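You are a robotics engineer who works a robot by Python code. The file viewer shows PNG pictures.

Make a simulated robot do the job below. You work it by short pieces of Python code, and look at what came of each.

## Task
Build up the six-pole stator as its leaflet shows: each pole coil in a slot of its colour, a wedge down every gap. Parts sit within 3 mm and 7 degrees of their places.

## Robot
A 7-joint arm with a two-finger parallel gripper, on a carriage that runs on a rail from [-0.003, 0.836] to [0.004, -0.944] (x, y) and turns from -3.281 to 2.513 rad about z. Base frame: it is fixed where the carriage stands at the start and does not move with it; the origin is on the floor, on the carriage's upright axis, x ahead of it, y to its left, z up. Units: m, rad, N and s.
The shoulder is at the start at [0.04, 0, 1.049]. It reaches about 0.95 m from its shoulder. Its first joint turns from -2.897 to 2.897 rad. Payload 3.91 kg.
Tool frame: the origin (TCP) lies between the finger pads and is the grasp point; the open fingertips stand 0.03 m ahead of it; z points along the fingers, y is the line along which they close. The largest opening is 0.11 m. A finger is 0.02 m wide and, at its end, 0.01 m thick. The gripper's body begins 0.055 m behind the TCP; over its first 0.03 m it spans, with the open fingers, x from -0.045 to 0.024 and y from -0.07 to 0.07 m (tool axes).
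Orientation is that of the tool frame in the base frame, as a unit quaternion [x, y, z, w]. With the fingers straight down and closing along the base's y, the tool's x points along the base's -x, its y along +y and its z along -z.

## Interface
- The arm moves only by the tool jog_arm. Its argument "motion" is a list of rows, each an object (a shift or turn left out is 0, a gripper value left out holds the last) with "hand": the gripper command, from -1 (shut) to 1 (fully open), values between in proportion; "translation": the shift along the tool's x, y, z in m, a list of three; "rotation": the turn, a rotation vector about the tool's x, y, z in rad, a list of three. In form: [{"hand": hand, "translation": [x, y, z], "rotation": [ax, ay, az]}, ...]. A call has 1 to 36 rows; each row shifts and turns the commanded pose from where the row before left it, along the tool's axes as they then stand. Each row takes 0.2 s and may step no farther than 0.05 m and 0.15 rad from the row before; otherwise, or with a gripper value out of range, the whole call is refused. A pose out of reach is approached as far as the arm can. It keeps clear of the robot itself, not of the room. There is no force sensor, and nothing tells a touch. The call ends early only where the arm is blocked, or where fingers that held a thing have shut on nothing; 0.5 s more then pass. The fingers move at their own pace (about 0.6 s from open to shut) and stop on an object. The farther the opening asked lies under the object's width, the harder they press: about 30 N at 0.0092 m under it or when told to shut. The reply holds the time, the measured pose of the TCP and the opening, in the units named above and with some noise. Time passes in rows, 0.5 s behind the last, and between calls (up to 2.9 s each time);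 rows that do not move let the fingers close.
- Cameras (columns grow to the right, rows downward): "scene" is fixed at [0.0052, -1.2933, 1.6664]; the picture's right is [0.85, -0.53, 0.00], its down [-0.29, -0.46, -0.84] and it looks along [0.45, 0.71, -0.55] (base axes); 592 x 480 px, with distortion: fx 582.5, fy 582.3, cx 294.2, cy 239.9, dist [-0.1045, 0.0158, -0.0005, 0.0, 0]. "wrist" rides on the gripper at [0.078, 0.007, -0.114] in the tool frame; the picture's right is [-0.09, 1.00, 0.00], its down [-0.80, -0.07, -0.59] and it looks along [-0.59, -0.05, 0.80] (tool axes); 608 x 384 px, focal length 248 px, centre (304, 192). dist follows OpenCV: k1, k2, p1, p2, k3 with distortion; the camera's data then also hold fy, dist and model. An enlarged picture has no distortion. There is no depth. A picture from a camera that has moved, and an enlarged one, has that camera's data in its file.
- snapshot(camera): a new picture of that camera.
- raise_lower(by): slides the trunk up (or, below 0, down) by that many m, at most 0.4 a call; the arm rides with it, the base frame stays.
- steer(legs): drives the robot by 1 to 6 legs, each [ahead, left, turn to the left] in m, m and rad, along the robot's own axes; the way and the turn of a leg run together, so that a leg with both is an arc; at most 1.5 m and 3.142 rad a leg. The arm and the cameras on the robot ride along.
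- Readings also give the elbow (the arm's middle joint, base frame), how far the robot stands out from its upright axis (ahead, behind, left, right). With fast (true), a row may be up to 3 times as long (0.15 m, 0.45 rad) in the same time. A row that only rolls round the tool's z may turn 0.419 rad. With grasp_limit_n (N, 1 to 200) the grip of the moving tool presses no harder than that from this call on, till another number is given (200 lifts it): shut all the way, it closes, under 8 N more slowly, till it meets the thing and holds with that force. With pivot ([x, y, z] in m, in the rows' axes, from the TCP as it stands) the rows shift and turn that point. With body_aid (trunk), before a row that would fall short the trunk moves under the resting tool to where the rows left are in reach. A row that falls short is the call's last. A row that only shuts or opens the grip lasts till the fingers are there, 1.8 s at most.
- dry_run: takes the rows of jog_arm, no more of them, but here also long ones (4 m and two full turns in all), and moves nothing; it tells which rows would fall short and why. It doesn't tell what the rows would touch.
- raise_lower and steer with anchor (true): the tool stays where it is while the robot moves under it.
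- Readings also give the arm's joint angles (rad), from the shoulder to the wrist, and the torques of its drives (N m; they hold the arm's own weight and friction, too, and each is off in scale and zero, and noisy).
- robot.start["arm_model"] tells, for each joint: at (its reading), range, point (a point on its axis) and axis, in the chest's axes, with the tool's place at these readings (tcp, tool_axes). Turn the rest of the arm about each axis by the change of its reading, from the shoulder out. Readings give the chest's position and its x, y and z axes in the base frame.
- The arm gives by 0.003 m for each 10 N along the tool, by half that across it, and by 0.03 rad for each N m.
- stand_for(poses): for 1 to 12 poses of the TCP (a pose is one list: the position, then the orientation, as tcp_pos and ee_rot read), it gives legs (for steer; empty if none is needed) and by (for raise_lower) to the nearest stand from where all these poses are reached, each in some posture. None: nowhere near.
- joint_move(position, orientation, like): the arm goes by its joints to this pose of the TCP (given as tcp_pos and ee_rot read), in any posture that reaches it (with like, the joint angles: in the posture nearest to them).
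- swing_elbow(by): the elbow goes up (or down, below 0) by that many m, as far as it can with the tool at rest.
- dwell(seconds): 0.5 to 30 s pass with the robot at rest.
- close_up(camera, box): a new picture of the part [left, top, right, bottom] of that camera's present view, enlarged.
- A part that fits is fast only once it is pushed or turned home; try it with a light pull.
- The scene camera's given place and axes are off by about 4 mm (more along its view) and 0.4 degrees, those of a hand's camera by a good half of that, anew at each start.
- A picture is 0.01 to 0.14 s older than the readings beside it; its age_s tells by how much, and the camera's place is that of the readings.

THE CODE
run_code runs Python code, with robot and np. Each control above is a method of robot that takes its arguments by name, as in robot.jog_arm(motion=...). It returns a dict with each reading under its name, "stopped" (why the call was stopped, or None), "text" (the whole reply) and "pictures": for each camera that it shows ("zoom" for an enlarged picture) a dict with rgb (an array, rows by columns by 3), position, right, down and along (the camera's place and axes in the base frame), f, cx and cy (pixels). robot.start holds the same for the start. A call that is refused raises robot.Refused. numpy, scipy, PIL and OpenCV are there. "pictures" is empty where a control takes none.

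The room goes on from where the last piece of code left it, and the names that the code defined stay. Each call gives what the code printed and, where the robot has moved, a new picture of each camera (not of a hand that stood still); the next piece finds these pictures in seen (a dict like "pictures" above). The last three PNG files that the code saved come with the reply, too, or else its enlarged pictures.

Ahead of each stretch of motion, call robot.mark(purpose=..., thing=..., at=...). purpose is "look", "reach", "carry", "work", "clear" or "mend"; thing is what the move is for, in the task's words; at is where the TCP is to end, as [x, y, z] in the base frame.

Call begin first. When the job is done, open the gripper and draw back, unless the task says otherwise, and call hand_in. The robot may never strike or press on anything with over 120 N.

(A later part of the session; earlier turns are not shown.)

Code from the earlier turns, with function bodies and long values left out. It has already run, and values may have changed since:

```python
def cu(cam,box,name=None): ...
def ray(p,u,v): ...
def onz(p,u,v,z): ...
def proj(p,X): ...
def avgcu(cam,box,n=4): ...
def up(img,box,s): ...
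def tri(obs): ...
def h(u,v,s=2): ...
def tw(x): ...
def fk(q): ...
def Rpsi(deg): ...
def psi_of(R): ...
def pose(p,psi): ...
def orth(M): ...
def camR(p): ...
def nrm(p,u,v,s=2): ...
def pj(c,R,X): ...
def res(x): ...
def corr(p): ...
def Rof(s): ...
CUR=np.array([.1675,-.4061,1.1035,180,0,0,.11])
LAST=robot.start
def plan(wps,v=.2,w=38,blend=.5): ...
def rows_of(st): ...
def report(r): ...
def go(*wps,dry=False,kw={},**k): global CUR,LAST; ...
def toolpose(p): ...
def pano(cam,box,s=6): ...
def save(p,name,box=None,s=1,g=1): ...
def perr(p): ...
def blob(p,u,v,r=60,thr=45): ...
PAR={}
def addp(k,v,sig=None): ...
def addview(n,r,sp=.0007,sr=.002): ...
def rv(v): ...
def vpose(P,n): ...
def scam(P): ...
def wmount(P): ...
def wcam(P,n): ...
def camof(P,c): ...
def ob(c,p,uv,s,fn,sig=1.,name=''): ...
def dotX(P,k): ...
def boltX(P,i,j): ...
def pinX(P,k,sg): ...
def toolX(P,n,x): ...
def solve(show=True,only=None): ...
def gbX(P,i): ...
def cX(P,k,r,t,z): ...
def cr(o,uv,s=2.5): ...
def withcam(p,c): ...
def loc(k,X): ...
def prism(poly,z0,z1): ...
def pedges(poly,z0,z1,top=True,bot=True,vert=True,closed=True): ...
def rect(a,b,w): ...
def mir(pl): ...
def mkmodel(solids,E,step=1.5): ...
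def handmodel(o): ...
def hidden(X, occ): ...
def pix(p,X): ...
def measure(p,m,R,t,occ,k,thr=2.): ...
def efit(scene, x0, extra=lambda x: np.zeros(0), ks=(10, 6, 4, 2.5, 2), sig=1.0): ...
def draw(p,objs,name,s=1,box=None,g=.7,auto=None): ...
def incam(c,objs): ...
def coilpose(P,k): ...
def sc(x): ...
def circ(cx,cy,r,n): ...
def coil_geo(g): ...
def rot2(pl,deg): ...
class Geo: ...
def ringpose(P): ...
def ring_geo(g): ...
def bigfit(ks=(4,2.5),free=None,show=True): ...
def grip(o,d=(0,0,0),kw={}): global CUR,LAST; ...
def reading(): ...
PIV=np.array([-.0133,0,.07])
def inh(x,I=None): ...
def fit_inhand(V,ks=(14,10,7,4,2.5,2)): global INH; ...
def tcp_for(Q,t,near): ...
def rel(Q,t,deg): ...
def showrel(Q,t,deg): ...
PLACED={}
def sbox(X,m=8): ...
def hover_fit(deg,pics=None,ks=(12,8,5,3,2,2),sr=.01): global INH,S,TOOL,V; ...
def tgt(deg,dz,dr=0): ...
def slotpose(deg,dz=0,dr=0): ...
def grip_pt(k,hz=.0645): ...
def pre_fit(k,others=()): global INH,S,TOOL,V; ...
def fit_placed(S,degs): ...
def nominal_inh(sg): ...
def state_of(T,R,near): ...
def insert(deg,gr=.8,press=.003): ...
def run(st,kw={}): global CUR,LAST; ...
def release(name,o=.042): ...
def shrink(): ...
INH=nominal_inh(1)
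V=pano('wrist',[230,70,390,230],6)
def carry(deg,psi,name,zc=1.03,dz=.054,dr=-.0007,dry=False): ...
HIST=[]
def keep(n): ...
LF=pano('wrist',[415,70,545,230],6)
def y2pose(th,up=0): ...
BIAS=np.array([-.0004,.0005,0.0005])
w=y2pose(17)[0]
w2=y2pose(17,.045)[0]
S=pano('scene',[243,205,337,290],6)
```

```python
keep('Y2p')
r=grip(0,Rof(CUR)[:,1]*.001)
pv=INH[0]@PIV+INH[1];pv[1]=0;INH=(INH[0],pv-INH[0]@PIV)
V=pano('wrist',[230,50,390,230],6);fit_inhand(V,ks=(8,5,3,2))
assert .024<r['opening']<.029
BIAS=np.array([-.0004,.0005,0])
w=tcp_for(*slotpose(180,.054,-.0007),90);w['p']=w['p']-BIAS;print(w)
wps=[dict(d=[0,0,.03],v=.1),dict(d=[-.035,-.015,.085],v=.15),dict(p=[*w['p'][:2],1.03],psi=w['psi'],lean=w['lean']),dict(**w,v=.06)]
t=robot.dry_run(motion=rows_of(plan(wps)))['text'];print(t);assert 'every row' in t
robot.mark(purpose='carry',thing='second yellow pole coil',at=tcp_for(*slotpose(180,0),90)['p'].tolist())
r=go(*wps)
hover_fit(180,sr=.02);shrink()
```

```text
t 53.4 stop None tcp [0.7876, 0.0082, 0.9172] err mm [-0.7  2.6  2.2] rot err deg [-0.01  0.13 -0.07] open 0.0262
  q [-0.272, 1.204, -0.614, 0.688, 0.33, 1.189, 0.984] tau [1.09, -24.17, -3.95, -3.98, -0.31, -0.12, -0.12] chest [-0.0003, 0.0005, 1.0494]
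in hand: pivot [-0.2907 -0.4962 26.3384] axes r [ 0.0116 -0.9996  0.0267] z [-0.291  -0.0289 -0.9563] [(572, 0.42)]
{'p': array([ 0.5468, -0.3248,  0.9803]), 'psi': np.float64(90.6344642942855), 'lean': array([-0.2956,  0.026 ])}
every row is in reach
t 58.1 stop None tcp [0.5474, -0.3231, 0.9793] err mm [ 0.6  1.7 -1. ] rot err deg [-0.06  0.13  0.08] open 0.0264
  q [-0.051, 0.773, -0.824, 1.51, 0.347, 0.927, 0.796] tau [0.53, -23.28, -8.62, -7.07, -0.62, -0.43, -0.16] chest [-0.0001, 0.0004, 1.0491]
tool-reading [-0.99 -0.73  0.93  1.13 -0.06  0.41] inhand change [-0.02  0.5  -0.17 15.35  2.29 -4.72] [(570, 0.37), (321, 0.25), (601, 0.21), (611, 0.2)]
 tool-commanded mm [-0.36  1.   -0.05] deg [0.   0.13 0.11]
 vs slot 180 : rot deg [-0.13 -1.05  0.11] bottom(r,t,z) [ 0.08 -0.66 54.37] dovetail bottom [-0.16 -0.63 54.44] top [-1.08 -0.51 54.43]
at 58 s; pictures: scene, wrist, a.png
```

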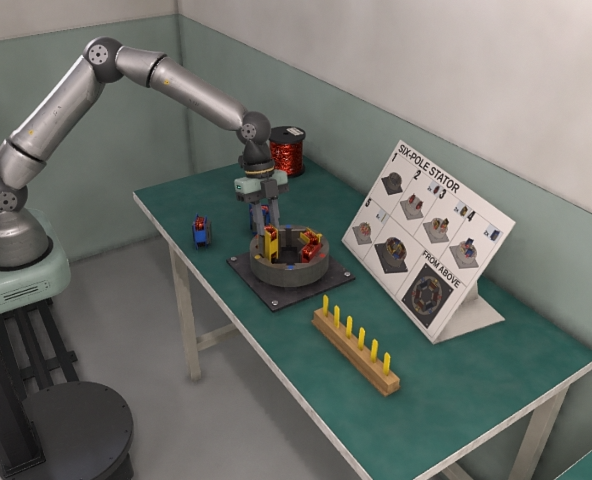

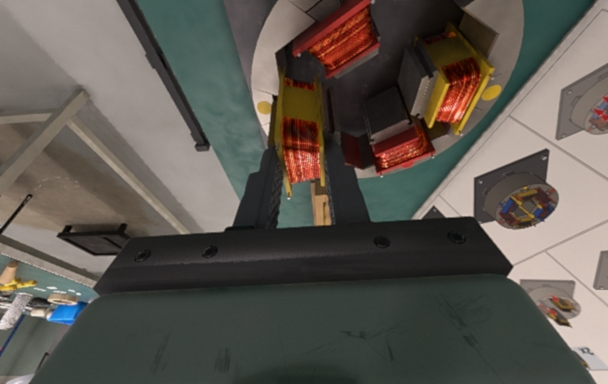

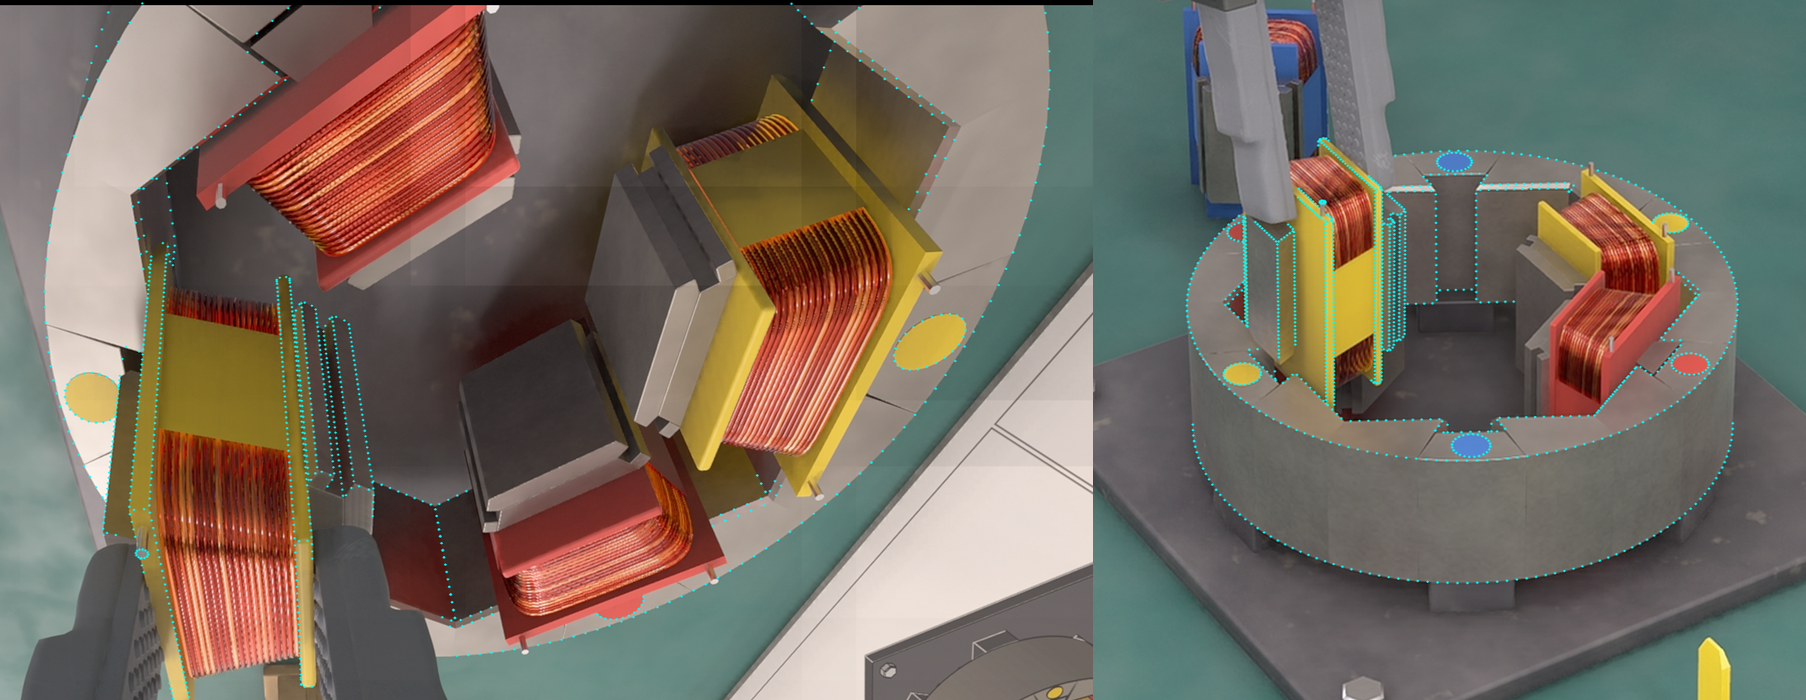

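```python
keep('Y2h')
LF=pano('wrist',[465,140,570,240],6)
r=insert(180)
hover_fit(180,sr=.02);shrink();save(LF,'c.png',s=1.8,g=.8)
```

```text
t 59.5 stop None tcp [0.5458, -0.3255, 0.9525] err mm [ 0.7 -0.2 -0.6] rot err deg [ 0.31 -0.06  0.19] open 0.0264
  q [-0.037, 0.791, -0.796, 1.555, 0.375, 0.846, 0.784] tau [1.4, -23.31, -9.13, -6.74, -0.7, -0.57, -0.16] chest [-0.0001, 0.0005, 1.0492]
t 60.9 stop None tcp [0.5444, -0.3255, 0.927] err mm [-0.7 -0.2  3.9] rot err deg [-0.01  0.07  0.  ] open 0.0264
  q [-0.026, 0.827, -0.773, 1.573, 0.394, 0.792, 0.784] tau [1.61, -20.04, -7.08, -5.27, -0.46, -0.35, -0.15] chest [-0.0004, 0.0008, 1.0493]
tool-reading [-0.22  0.7  -1.13  0.76 -2.13  1.05] inhand change [ 0.15  0.   -0.12  3.08  3.3  -0.99] [(231, 0.39), (358, 0.34), (272, 0.19), (578, 0.15)]
 tool-commanded mm [-0.94  0.51  2.76] deg [ 0.03 -0.05  0.06]
 vs slot 180 : rot deg [-0.22 -0.03 -0.02] bottom(r,t,z) [ 0.55  0.03 -0.17] dovetail bottom [ 0.55  0.07 -0.17] top [ 0.52  0.26 -0.17]
at 61 s; pictures: scene, wrist, a.png, c.png
```

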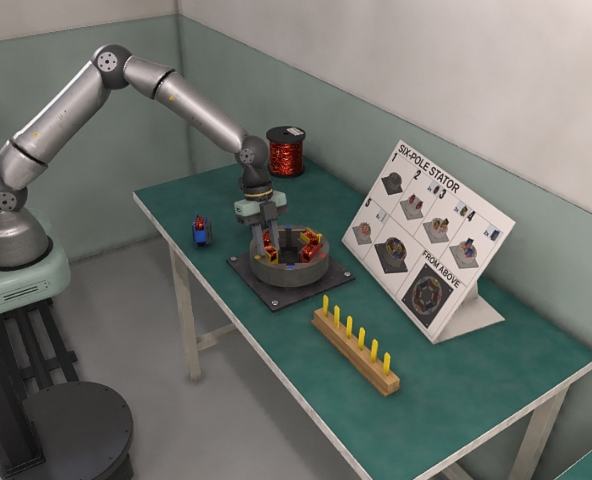

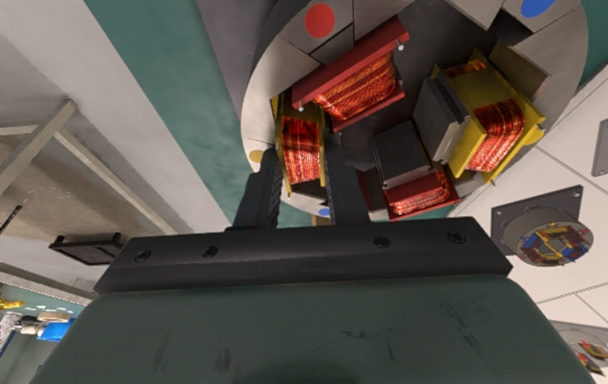

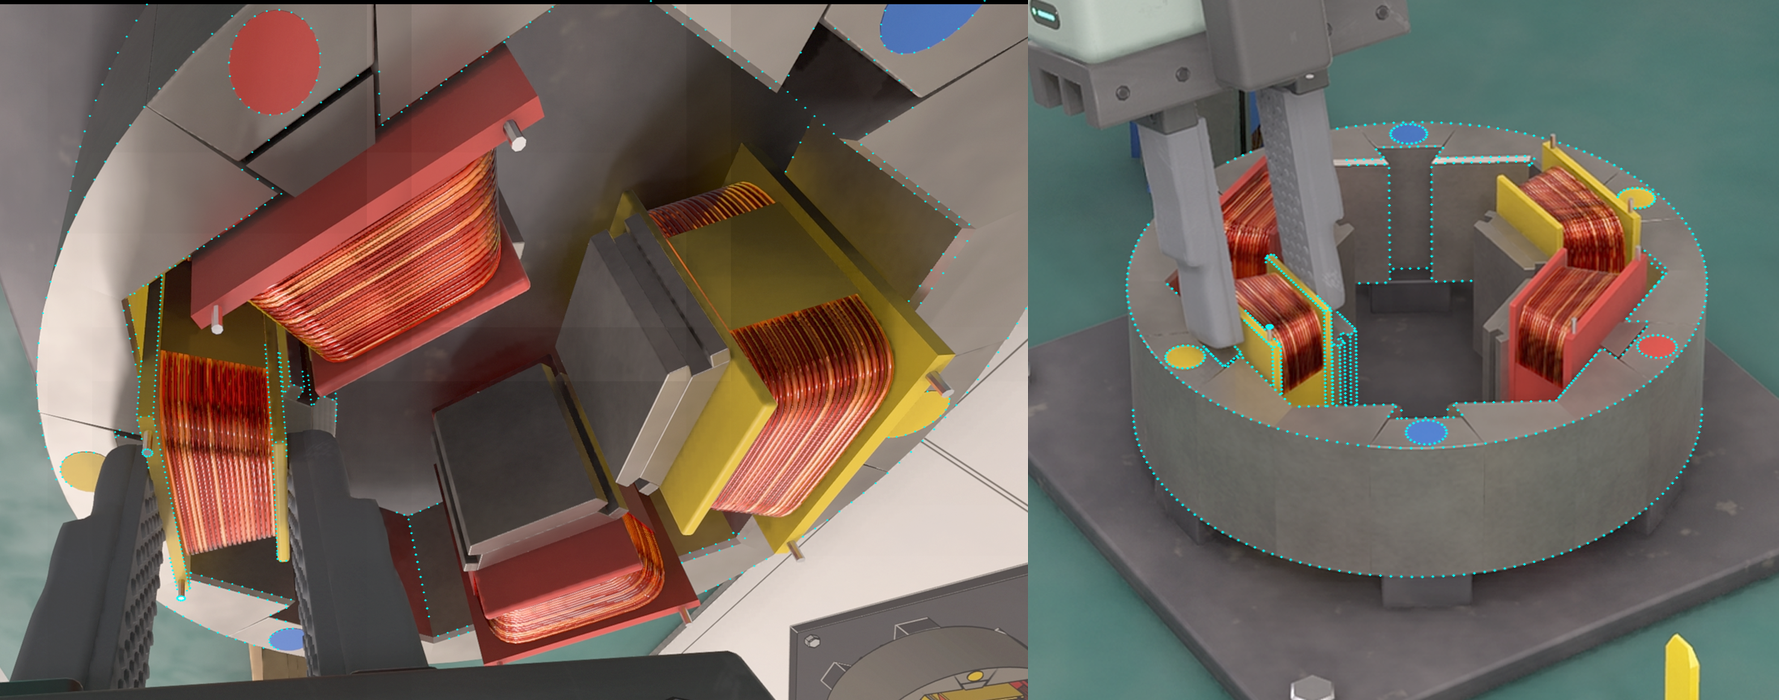

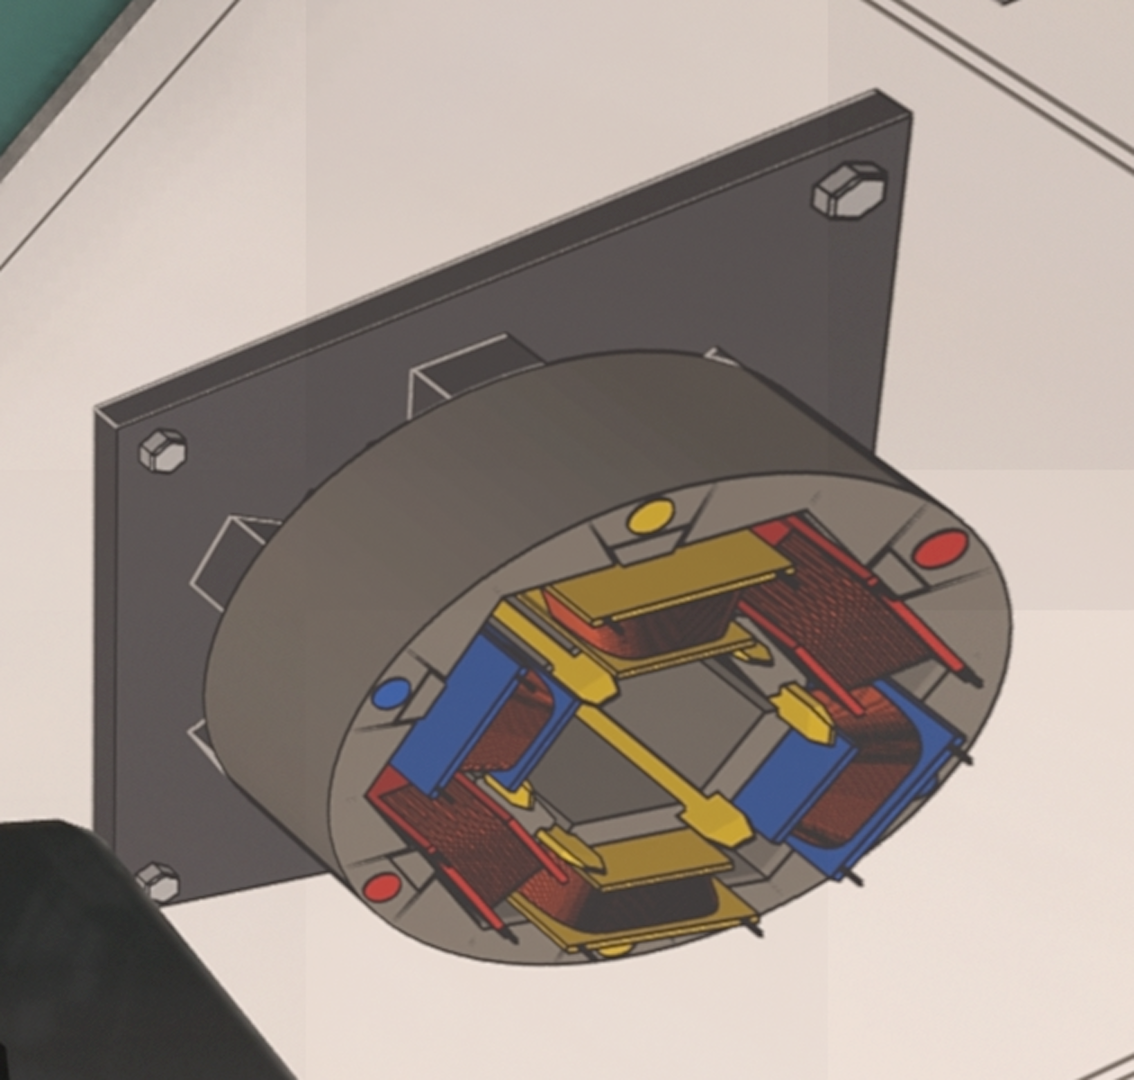

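```python
PLACED[180]=(TOOL[1]@INH[0],TOOL[0]+TOOL[1]@INH[1]);keep('Y2s')
r=release('second yellow pole coil')
BIAS=np.array([-.0004,.0005,0.0003])
G=grip_pt('B1')-BIAS;psi=np.degrees(PAR['B1'][2])-90;print(G,psi)
robot.mark(purpose='reach',thing='blue pole coil',at=G.tolist())
r=go(dict(z=.975,v=.12),dict(p=[G[0],G[1],.965],psi=psi,lean=[0,0]),dict(p=G,v=.07))
pre_fit('B1');keep('B1p')
S=pano('scene',[243,205,337,290],6);s_=fit_placed(S,[120,300,0,180])
```

```text
t 61.6 stop None tcp [0.5444, -0.3257, 0.9269] err mm [-0.7 -0.4  1. ] rot err deg [-0.01  0.07  0.  ] open 0.0422
  q [-0.026, 0.827, -0.773, 1.573, 0.394, 0.792, 0.784] tau [0.25, -21.45, -6.48, -4.99, -0.27, -0.22, -0.14] chest [-0.0003, 0.0006, 1.0492]
[ 0.4706 -0.1144  0.9138] 56.88770267023759
t 64.7 stop None tcp [0.471, -0.1153, 0.9129] err mm [ 0.4 -0.9 -0.9] rot err deg [ 0.1   0.05 -0.01] open 0.0423
  q [-0.438, 0.599, -0.871, 2.042, 0.648, 0.798, 1.325] tau [-0.27, -15.63, -5.47, -4.34, -0.3, -0.03, -0.11] chest [-0.0004, 0.0006, 1.0491]
 tool-commanded mm [-0.35 -0.37  0.92] [(605, 0.4)] coil pivot in tool [ 0.67 -0.48 23.88] r axis [-0.0009 -1.      0.0013]
 vs slot 120 : rot deg [-0.05 -0.36  0.18] bottom(r,t,z) [-0.05  0.02 -0.2 ] dovetail bottom [-0.13  0.04 -0.17] top [-0.44  0.09 -0.18]
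 vs slot 300 : rot deg [ 0.11 -0.05 -0.03] bottom(r,t,z) [ 0.04 -0.1  -0.23] dovetail bottom [ 0.03 -0.12 -0.23] top [-0.02 -0.22 -0.23]
 vs slot 0 : rot deg [ 0.21 -0.19 -0.22] bottom(r,t,z) [-0.28  0.15 -0.25] dovetail bottom [-0.33  0.09 -0.23] top [-0.49 -0.09 -0.23]
 vs slot 180 : rot deg [-0.1  -0.06 -0.02] bottom(r,t,z) [ 0.45  0.03 -0.42] dovetail bottom [ 0.43  0.05 -0.41] top [ 0.38  0.14 -0.41]
[(257, 0.15), (391, 0.24), (265, 0.17), (381, 0.21), (660, 0.2)]
at 65 s; pictures: scene, wrist, a.png
```

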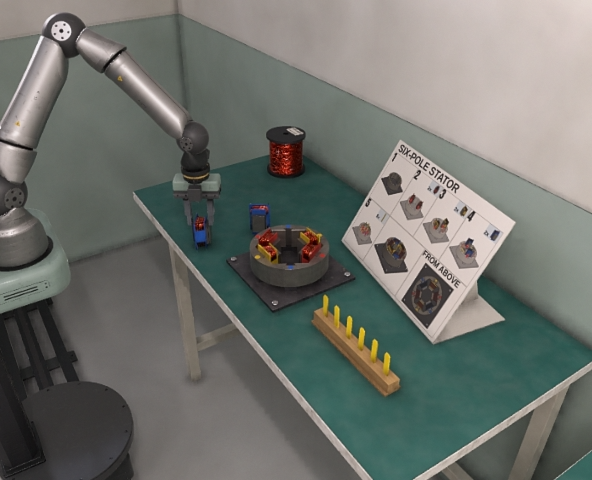

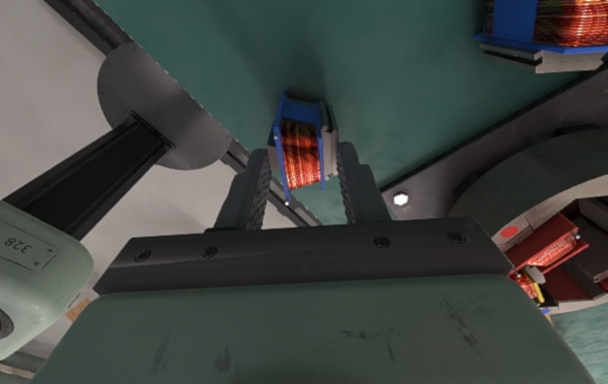

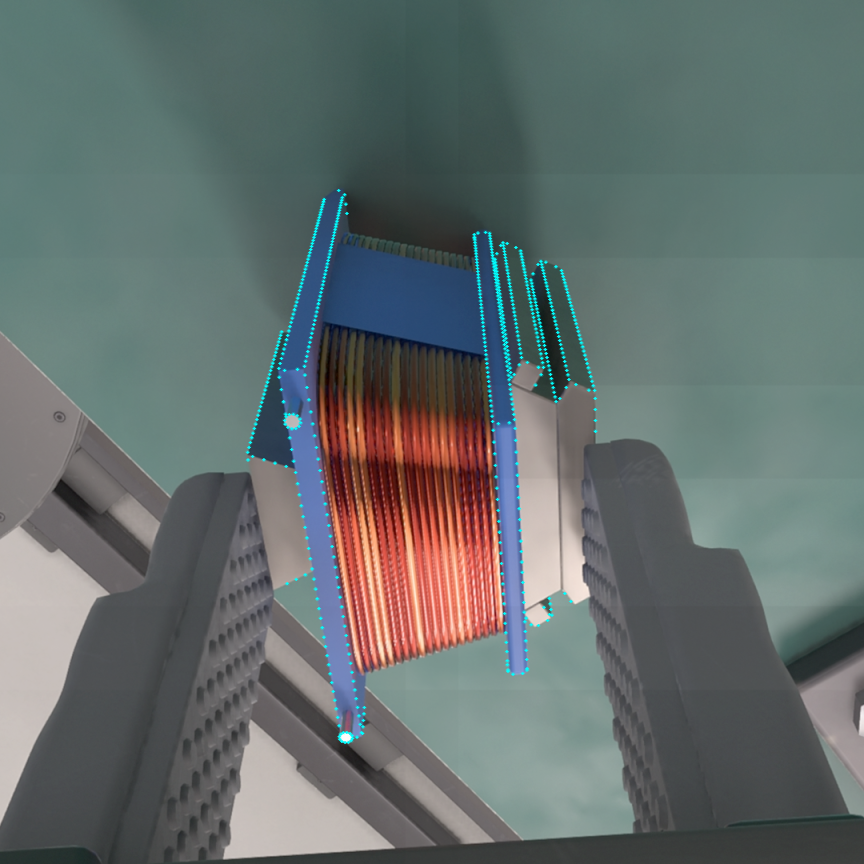

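```python
r=grip(0)
INH=nominal_inh(-1)
V=pano('wrist',[230,70,390,230],6);fit_inhand(V,ks=(8,5,3,2))
assert .024<r['opening']<.029
BIAS=np.array([-.0007,.0004,0])
r=carry(240,150,'blue pole coil',zc=1.035,dr=-.0005)
hover_fit(240);shrink();keep('B1h')
```

```text
t 65.6 stop None tcp [0.4707, -0.1151, 0.9129] err mm [ 0.1 -0.7 -0.9] rot err deg [ 0.    0.   -0.01] open 0.0261
  q [-0.44, 0.597, -0.871, 2.046, 0.649, 0.794, 1.325] tau [0.17, -15.52, -5.57, -4.34, -0.2, 0.06, -0.09] chest [-0.0004, 0.0006, 1.0491]
in hand: pivot [ 1.0212 -0.0495 23.0594] axes r [-0.0006 -1.     -0.0037] z [ 0.0017  0.0037 -1.    ] [(546, 0.32)]
{'p': array([ 0.5746, -0.3813,  0.9782]), 'psi': np.float64(150.1597484697532), 'lean': array([ 0.0041, -0.0004])}
t 70.4 stop None tcp [0.5757, -0.3806, 0.9778] err mm [ 1.1  0.7 -0.4] rot err deg [-0.01 -0.04 -0.07] open 0.0262
  q [0.351, 0.888, -0.532, 1.101, 0.431, 1.255, -0.326] tau [-0.03, -28.17, -5.44, -7.68, -0.16, 0.2, -0.11] chest [-0.0, 0.0004, 1.0489]
tool-reading [-1.5  -0.04  0.27 -1.16 -0.8  -1.37] inhand change [ 0.12  0.01  0.02 -2.67  1.5   1.32] [(562, 0.35), (474, 0.23), (292, 0.09), (563, 0.14)]
 tool-commanded mm [-0.37  0.65 -0.17] deg [-0.08 -0.08 -0.15]
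 vs slot 240 : rot deg [ 0.02  0.13 -0.22] bottom(r,t,z) [-1.05  0.07 53.78] dovetail bottom [-1.02  0.04 53.77] top [-0.91  0.02 53.77]
at 70 s; pictures: scene, wrist, a.png
```

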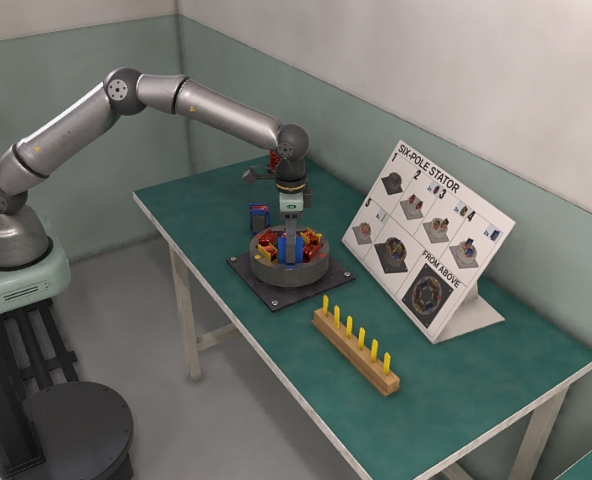

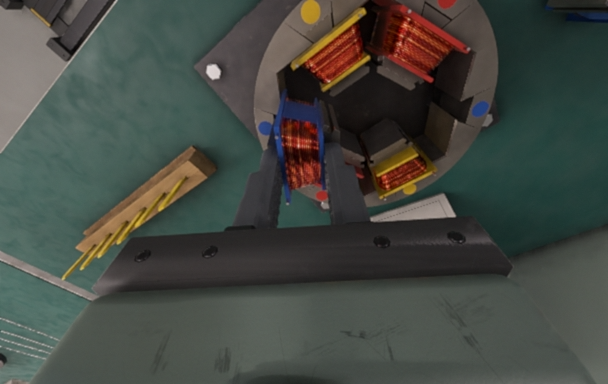

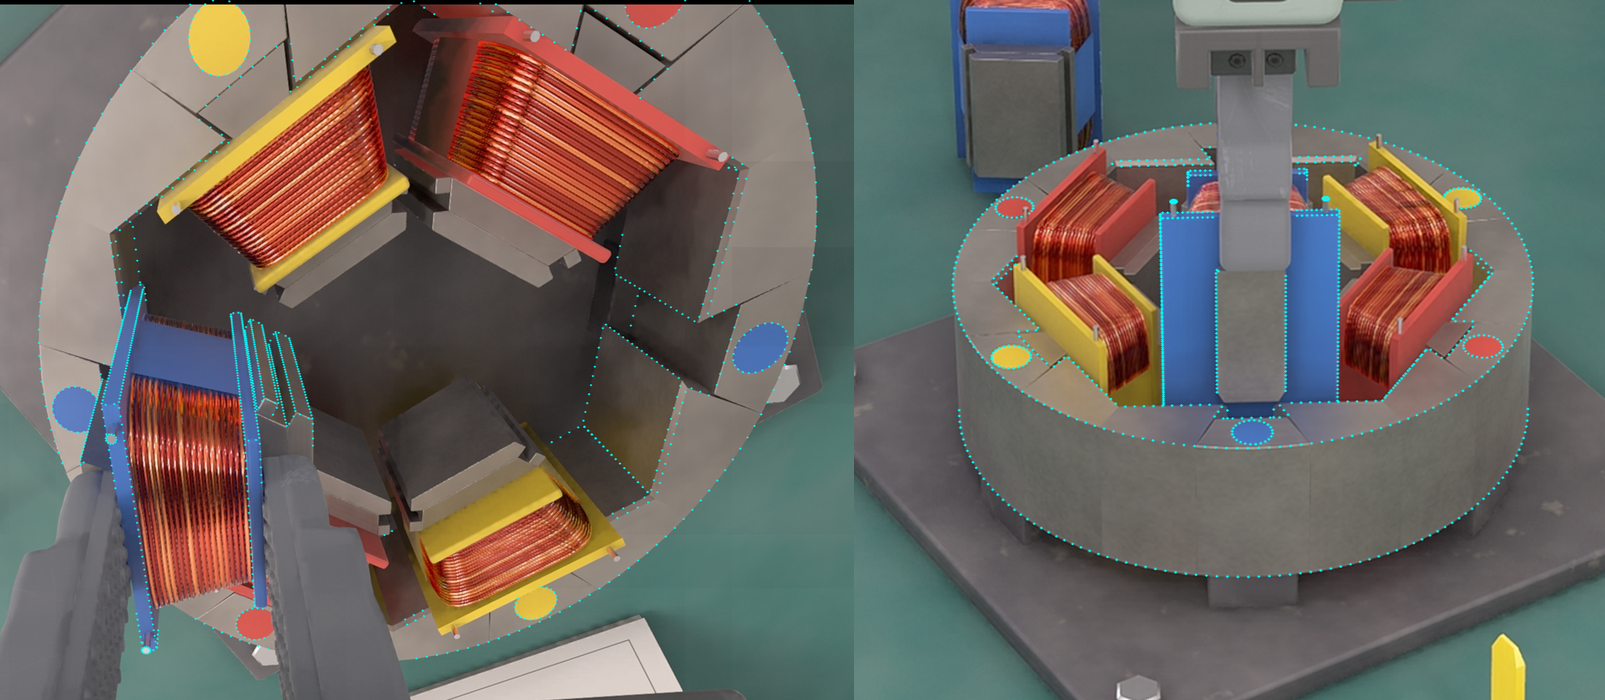

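```python
r=insert(240)
hover_fit(240);shrink();keep('B1s')
```

```text
t 72.0 stop None tcp [0.5734, -0.3826, 0.9514] err mm [-0.7 -0.6  0.1] rot err deg [ 0.07 -0.21  0.1 ] open 0.0262
  q [0.356, 0.913, -0.518, 1.133, 0.438, 1.201, -0.344] tau [0.03, -28.83, -5.3, -7.29, -0.16, 0.1, -0.13] chest [-0.0001, 0.0005, 1.0489]
t 73.3 stop None tcp [0.5743, -0.3817, 0.9242] err mm [0.2 0.3 2.9] rot err deg [-0.15 -0.15  0.21] open 0.0262
  q [0.358, 0.941, -0.504, 1.157, 0.445, 1.147, -0.353] tau [-0.17, -22.14, -4.01, -4.52, -0.39, 0.58, -0.06] chest [-0.0004, 0.0006, 1.0491]
tool-reading [-1.27  0.29 -0.16  1.12 -0.32  0.15] inhand change [ 0.09  0.01 -0.02  0.71  0.24 -0.17] [(394, 0.44), (365, 0.27), (122, 0.22), (505, 0.15)]
 tool-commanded mm [-1.05  0.57  2.77] deg [-0.09 -0.17  0.22]
 vs slot 240 : rot deg [ 0.09 -0.01  0.35] bottom(r,t,z) [ 0.41 -0.41 -0.21] dovetail bottom [ 0.4  -0.4  -0.21] top [ 0.4  -0.48 -0.21]
at 73 s; pictures: scene, wrist, a.png
```

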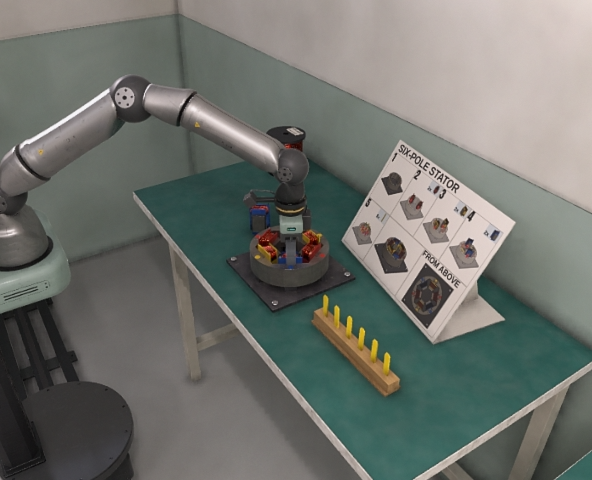

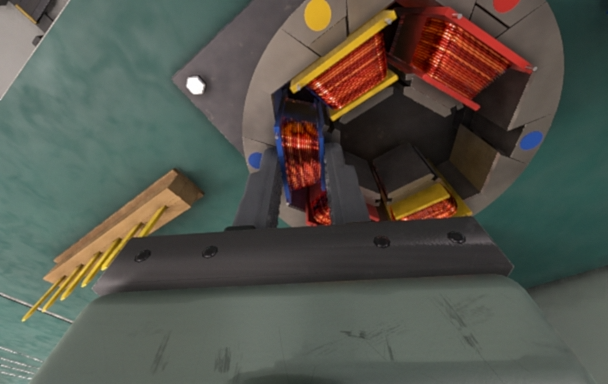

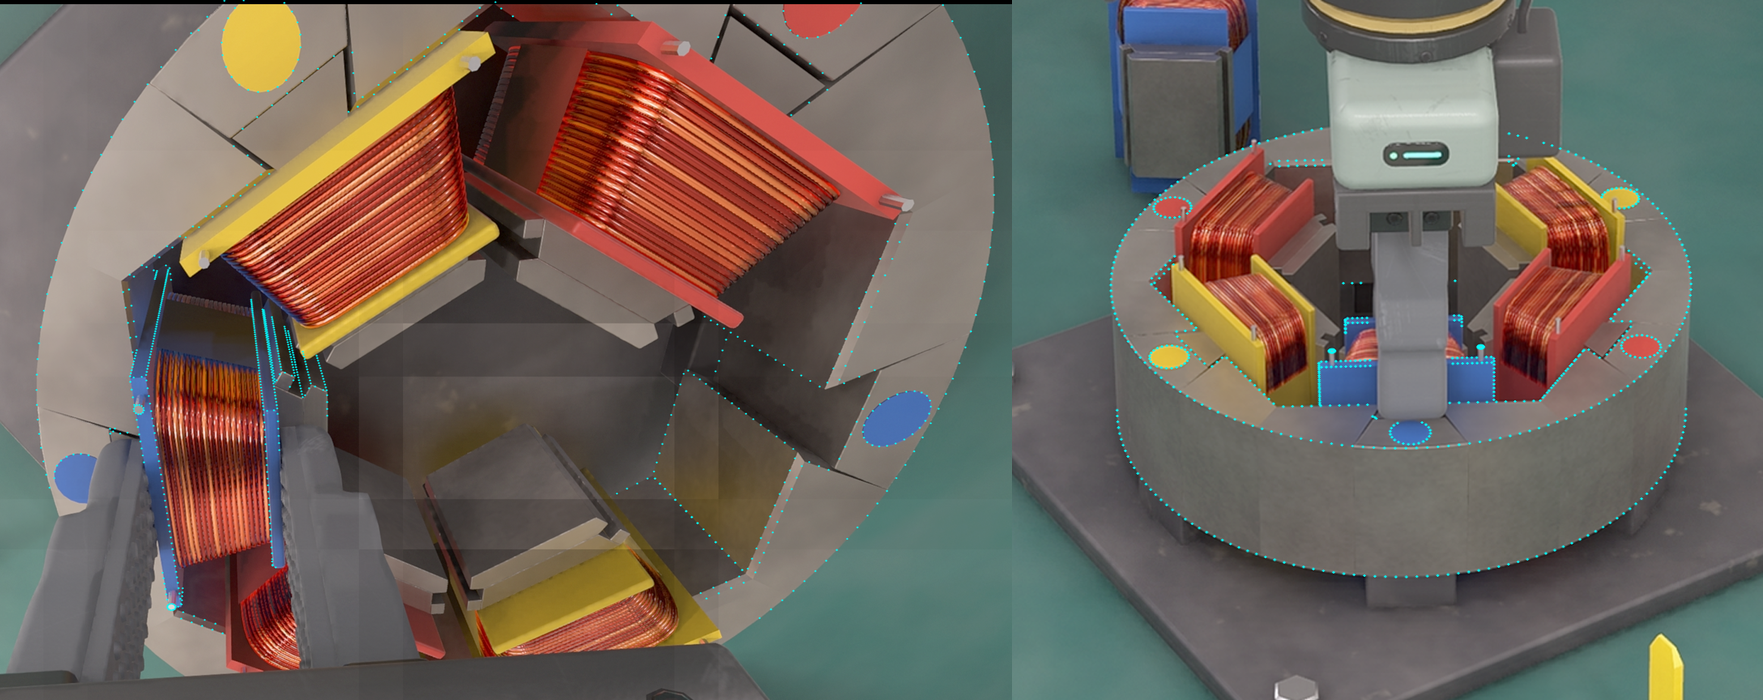

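```python
PLACED[240]=(TOOL[1]@INH[0],TOOL[0]+TOOL[1]@INH[1])
VR=pano('wrist',[10,160,215,330],6);VR_TOOL=TOOL
r=release('blue pole coil')
BIAS=np.array([-.0008,.0005,0.0005])
G=grip_pt('B2')-BIAS;psi=np.degrees(PAR['B2'][2])+90;print(G,psi)
robot.mark(purpose='reach',thing='second blue pole coil',at=G.tolist())
r=go(dict(z=.98,v=.12),dict(p=[G[0],G[1],.965],psi=psi,lean=[0,0]),dict(p=G,v=.07))
pre_fit('B2');keep('B2p')
save(VR,'b.png',g=.8)
```

```text
t 74.1 stop None tcp [0.5726, -0.3806, 0.9233] err mm [-1.5  1.4 -0.7] rot err deg [-0.26 -0.13  0.21] open 0.0425
  q [0.356, 0.939, -0.504, 1.162, 0.443, 1.143, -0.353] tau [0.17, -24.3, -4.58, -6.11, -0.3, 0.16, -0.07] chest [-0.0003, 0.0006, 1.0489]
[ 0.626  -0.1411  0.9136] 145.3544085079282
t 77.3 stop None tcp [0.6251, -0.1425, 0.9143] err mm [-0.9 -1.4  0.7] rot err deg [-0.14 -0.08 -0.01] open 0.0422
  q [-0.086, 0.817, -0.511, 1.438, 0.435, 1.0, 0.079] tau [0.09, -21.12, -3.5, -4.65, -0.1, 0.21, -0.17] chest [-0.0004, 0.0005, 1.049]
 tool-commanded mm [-1.42 -0.16  0.97] [(593, 0.4)] coil pivot in tool [-0.08  0.98 23.73] r axis [-0.0007  1.     -0.0038]
at 77 s; pictures: scene, wrist, a.png, b.png
```

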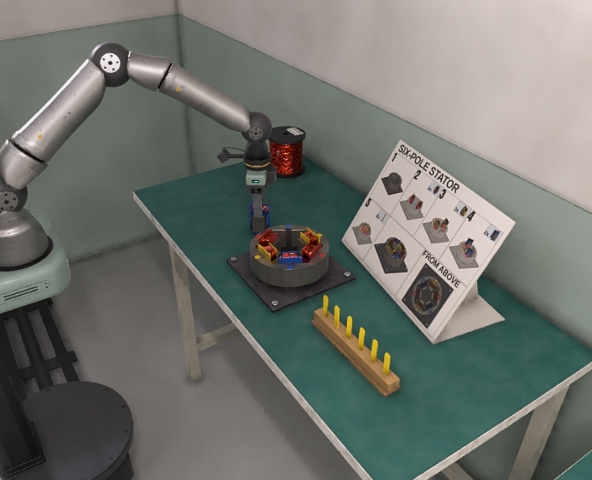

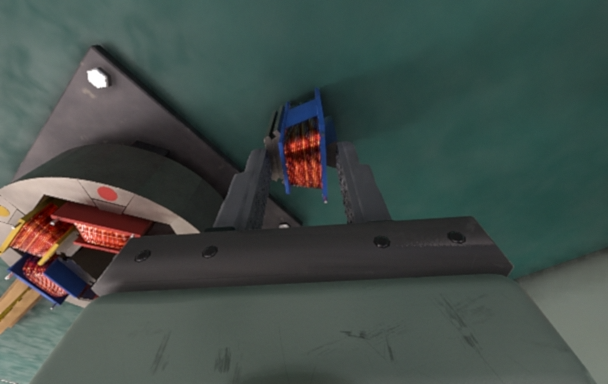

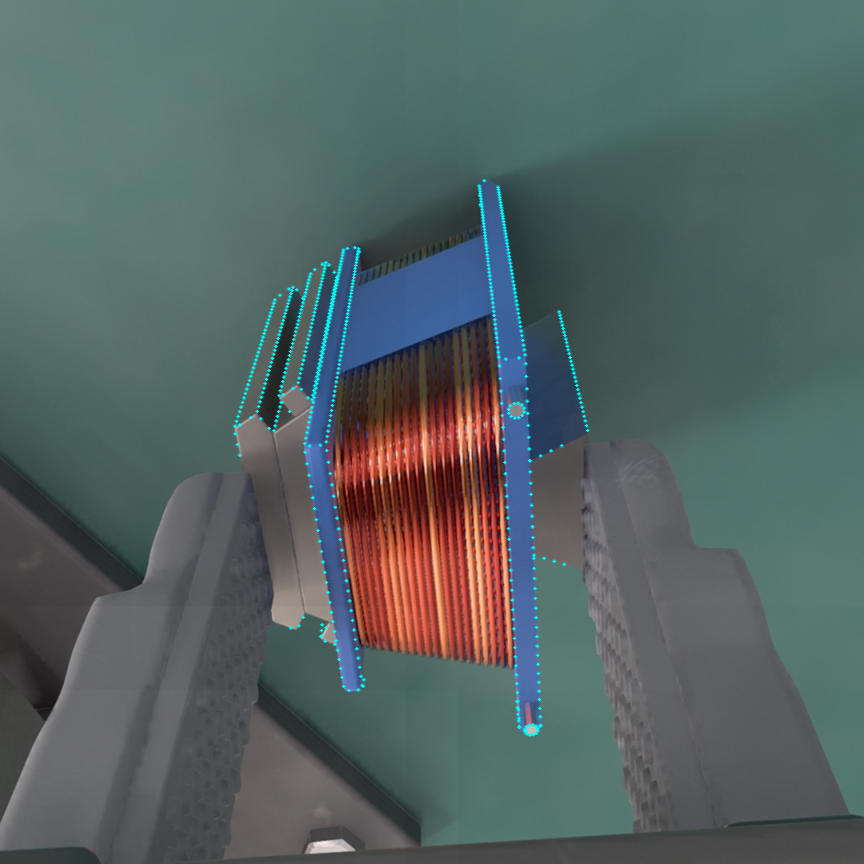

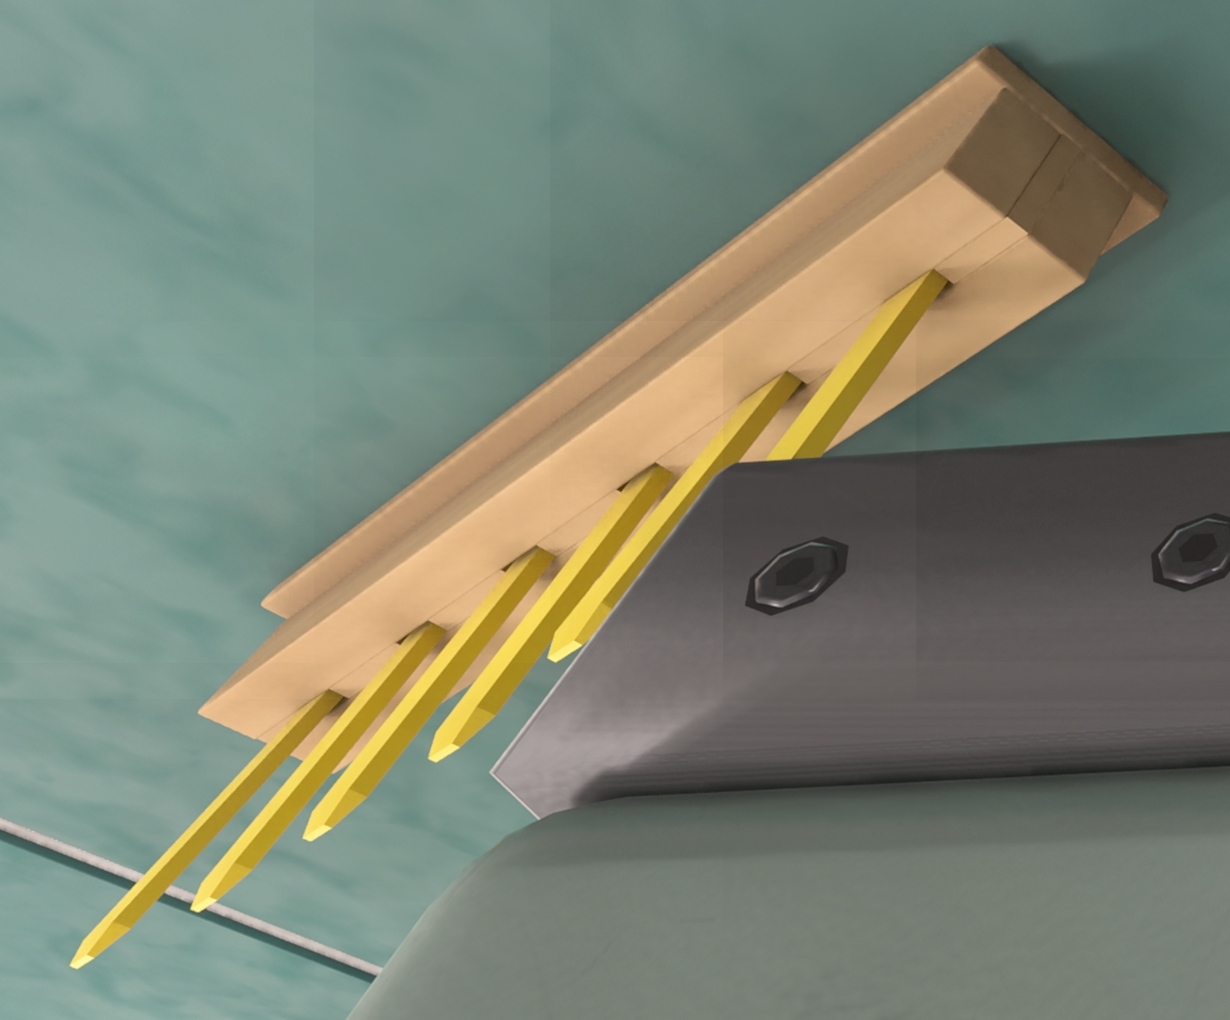

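```python
r=grip(0)
INH=nominal_inh(1)
V=pano('wrist',[230,70,390,230],6);fit_inhand(V,ks=(8,5,3,2))
assert .024<r['opening']<.029
INH=nominal_inh(1)
BIAS=np.array([-.0008,.0005,0])
r=carry(60,150,'second blue pole coil',zc=1.035,dr=-.0003)
hover_fit(60);shrink();keep('B2h')
```

```text
t 78.3 stop None tcp [0.6265, -0.1398, 0.9141] err mm [0.5 1.3 0.5] rot err deg [-0.14 -0.08 -0.01] open 0.0263
  q [-0.087, 0.817, -0.511, 1.438, 0.433, 0.998, 0.08] tau [0.41, -20.67, -4.15, -4.84, -0.21, 0.14, -0.14] chest [-0.0005, 0.0007, 1.049]
in hand: pivot [ 0.0887  0.0483 23.1038] axes r [-0.0011  1.     -0.0083] z [-0.0013 -0.0083 -1.    ] [(535, 0.37)]
{'p': array([ 0.6292, -0.2842,  0.9783]), 'psi': np.float64(150.19716721037358), 'lean': array([0., 0.])}
t 81.9 stop None tcp [0.629, -0.2832, 0.9781] err mm [-0.2  1.  -0.2] rot err deg [ 0.11 -0.03  0.01] open 0.0263
  q [0.173, 0.883, -0.543, 1.119, 0.433, 1.248, -0.166] tau [-0.18, -28.5, -5.77, -7.47, -0.21, 0.07, -0.15] chest [0.0006, -0.0005, 1.0491]
tool-reading [-0.74 -0.42  0.07 -0.75  1.84  2.73] inhand change [-0.    0.03  0.18 -7.95  2.9   1.59] [(543, 0.41), (436, 0.29), (619, 0.25), (560, 0.18)]
 tool-commanded mm [-0.96  0.59 -0.12] deg [0.07 0.08 0.16]
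 vs slot 60 : rot deg [ 0.27 -0.48  0.07] bottom(r,t,z) [ 0.33  0.57 53.82] dovetail bottom [ 0.22  0.51 53.85] top [-0.2   0.28 53.85]
at 82 s; pictures: scene, wrist, a.png
```

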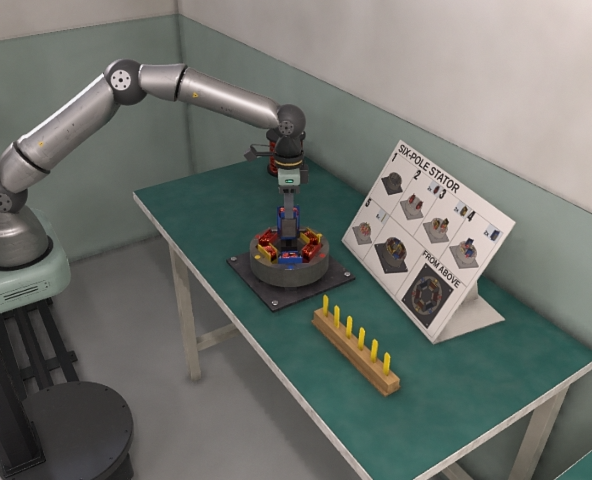

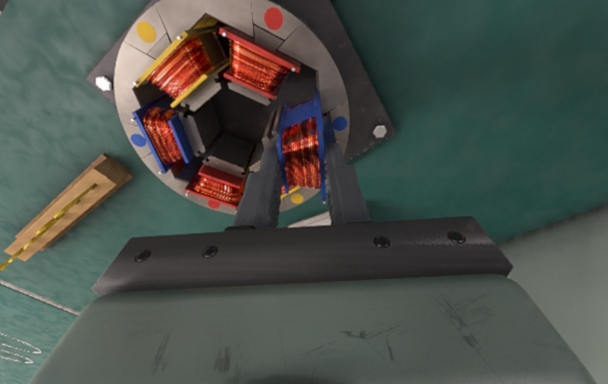

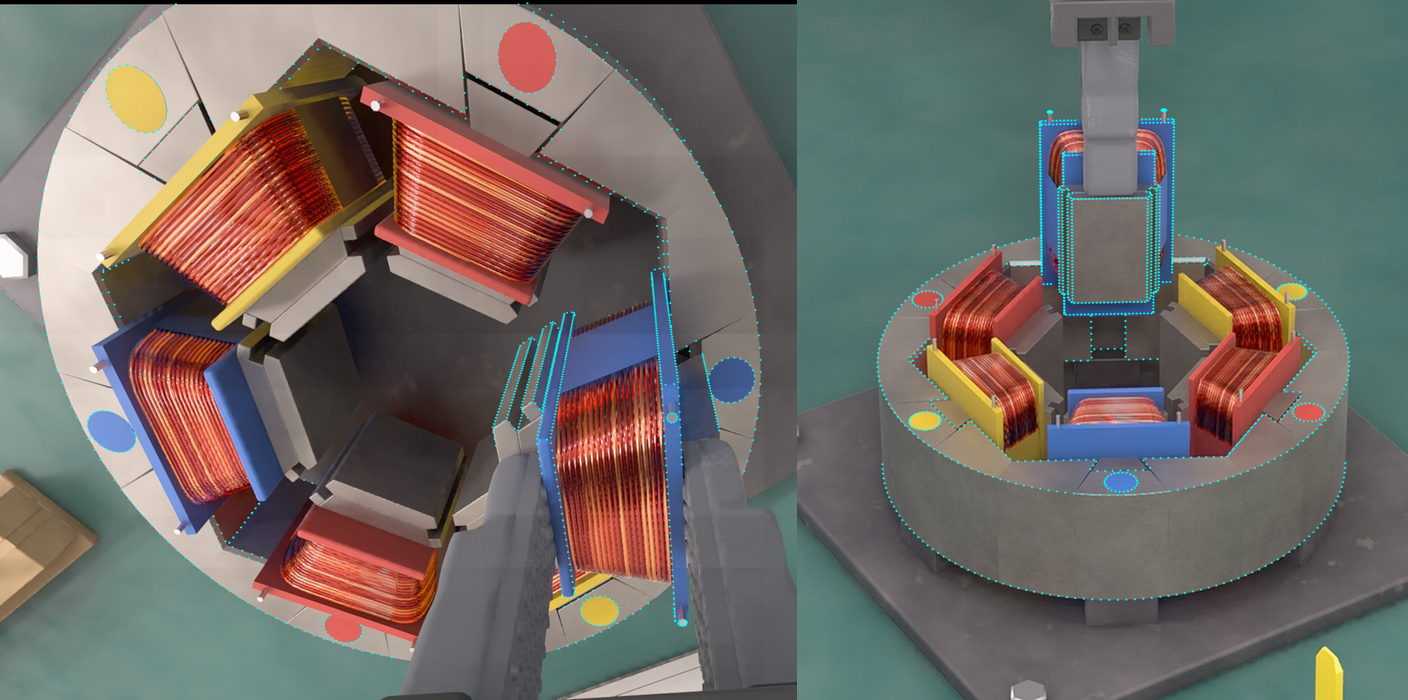

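```python
r=insert(60)
hover_fit(60);shrink();keep('B2s')
PLACED[60]=(TOOL[1]@INH[0],TOOL[0]+TOOL[1]@INH[1])
SW=pano('scene',[305,285,405,400],6);save(SW,'c.png',[70,40,330,400],4)
```

```text
t 83.5 stop None tcp [0.629, -0.2836, 0.9507] err mm [-0.5  0.3 -0.8] rot err deg [ 0.06 -0.01  0.3 ] open 0.0263
  q [0.169, 0.909, -0.532, 1.152, 0.436, 1.187, -0.171] tau [-0.59, -28.73, -6.15, -7.36, -0.27, -0.18, -0.06] chest [0.0006, -0.0005, 1.0491]
t 84.8 stop None tcp [0.6298, -0.2848, 0.9243] err mm [ 0.3 -0.9  2.8] rot err deg [ 0.06 -0.01  0.19] open 0.0263
  q [0.175, 0.937, -0.517, 1.173, 0.447, 1.136, -0.178] tau [0.62, -24.72, -4.87, -6.1, -0.47, -0.09, -0.1] chest [0.0004, -0.0004, 1.0492]
tool-reading [-1.16  1.55 -0.07 -1.56  0.48 -0.23] inhand change [ 0.03  0.01 -0.12 -2.58 -1.04 -0.59] [(483, 0.55), (314, 0.33), (402, 0.24), (534, 0.19)]
 tool-commanded mm [-0.9   0.63  2.76] deg [-0.03  0.01  0.17]
 vs slot 60 : rot deg [-0.14 -0.1   0.08] bottom(r,t,z) [ 0.17 -0.18 -0.1 ] dovetail bottom [ 0.15 -0.15 -0.09] top [ 0.06 -0.02 -0.09]
at 85 s; pictures: scene, wrist, a.png, c.png
```

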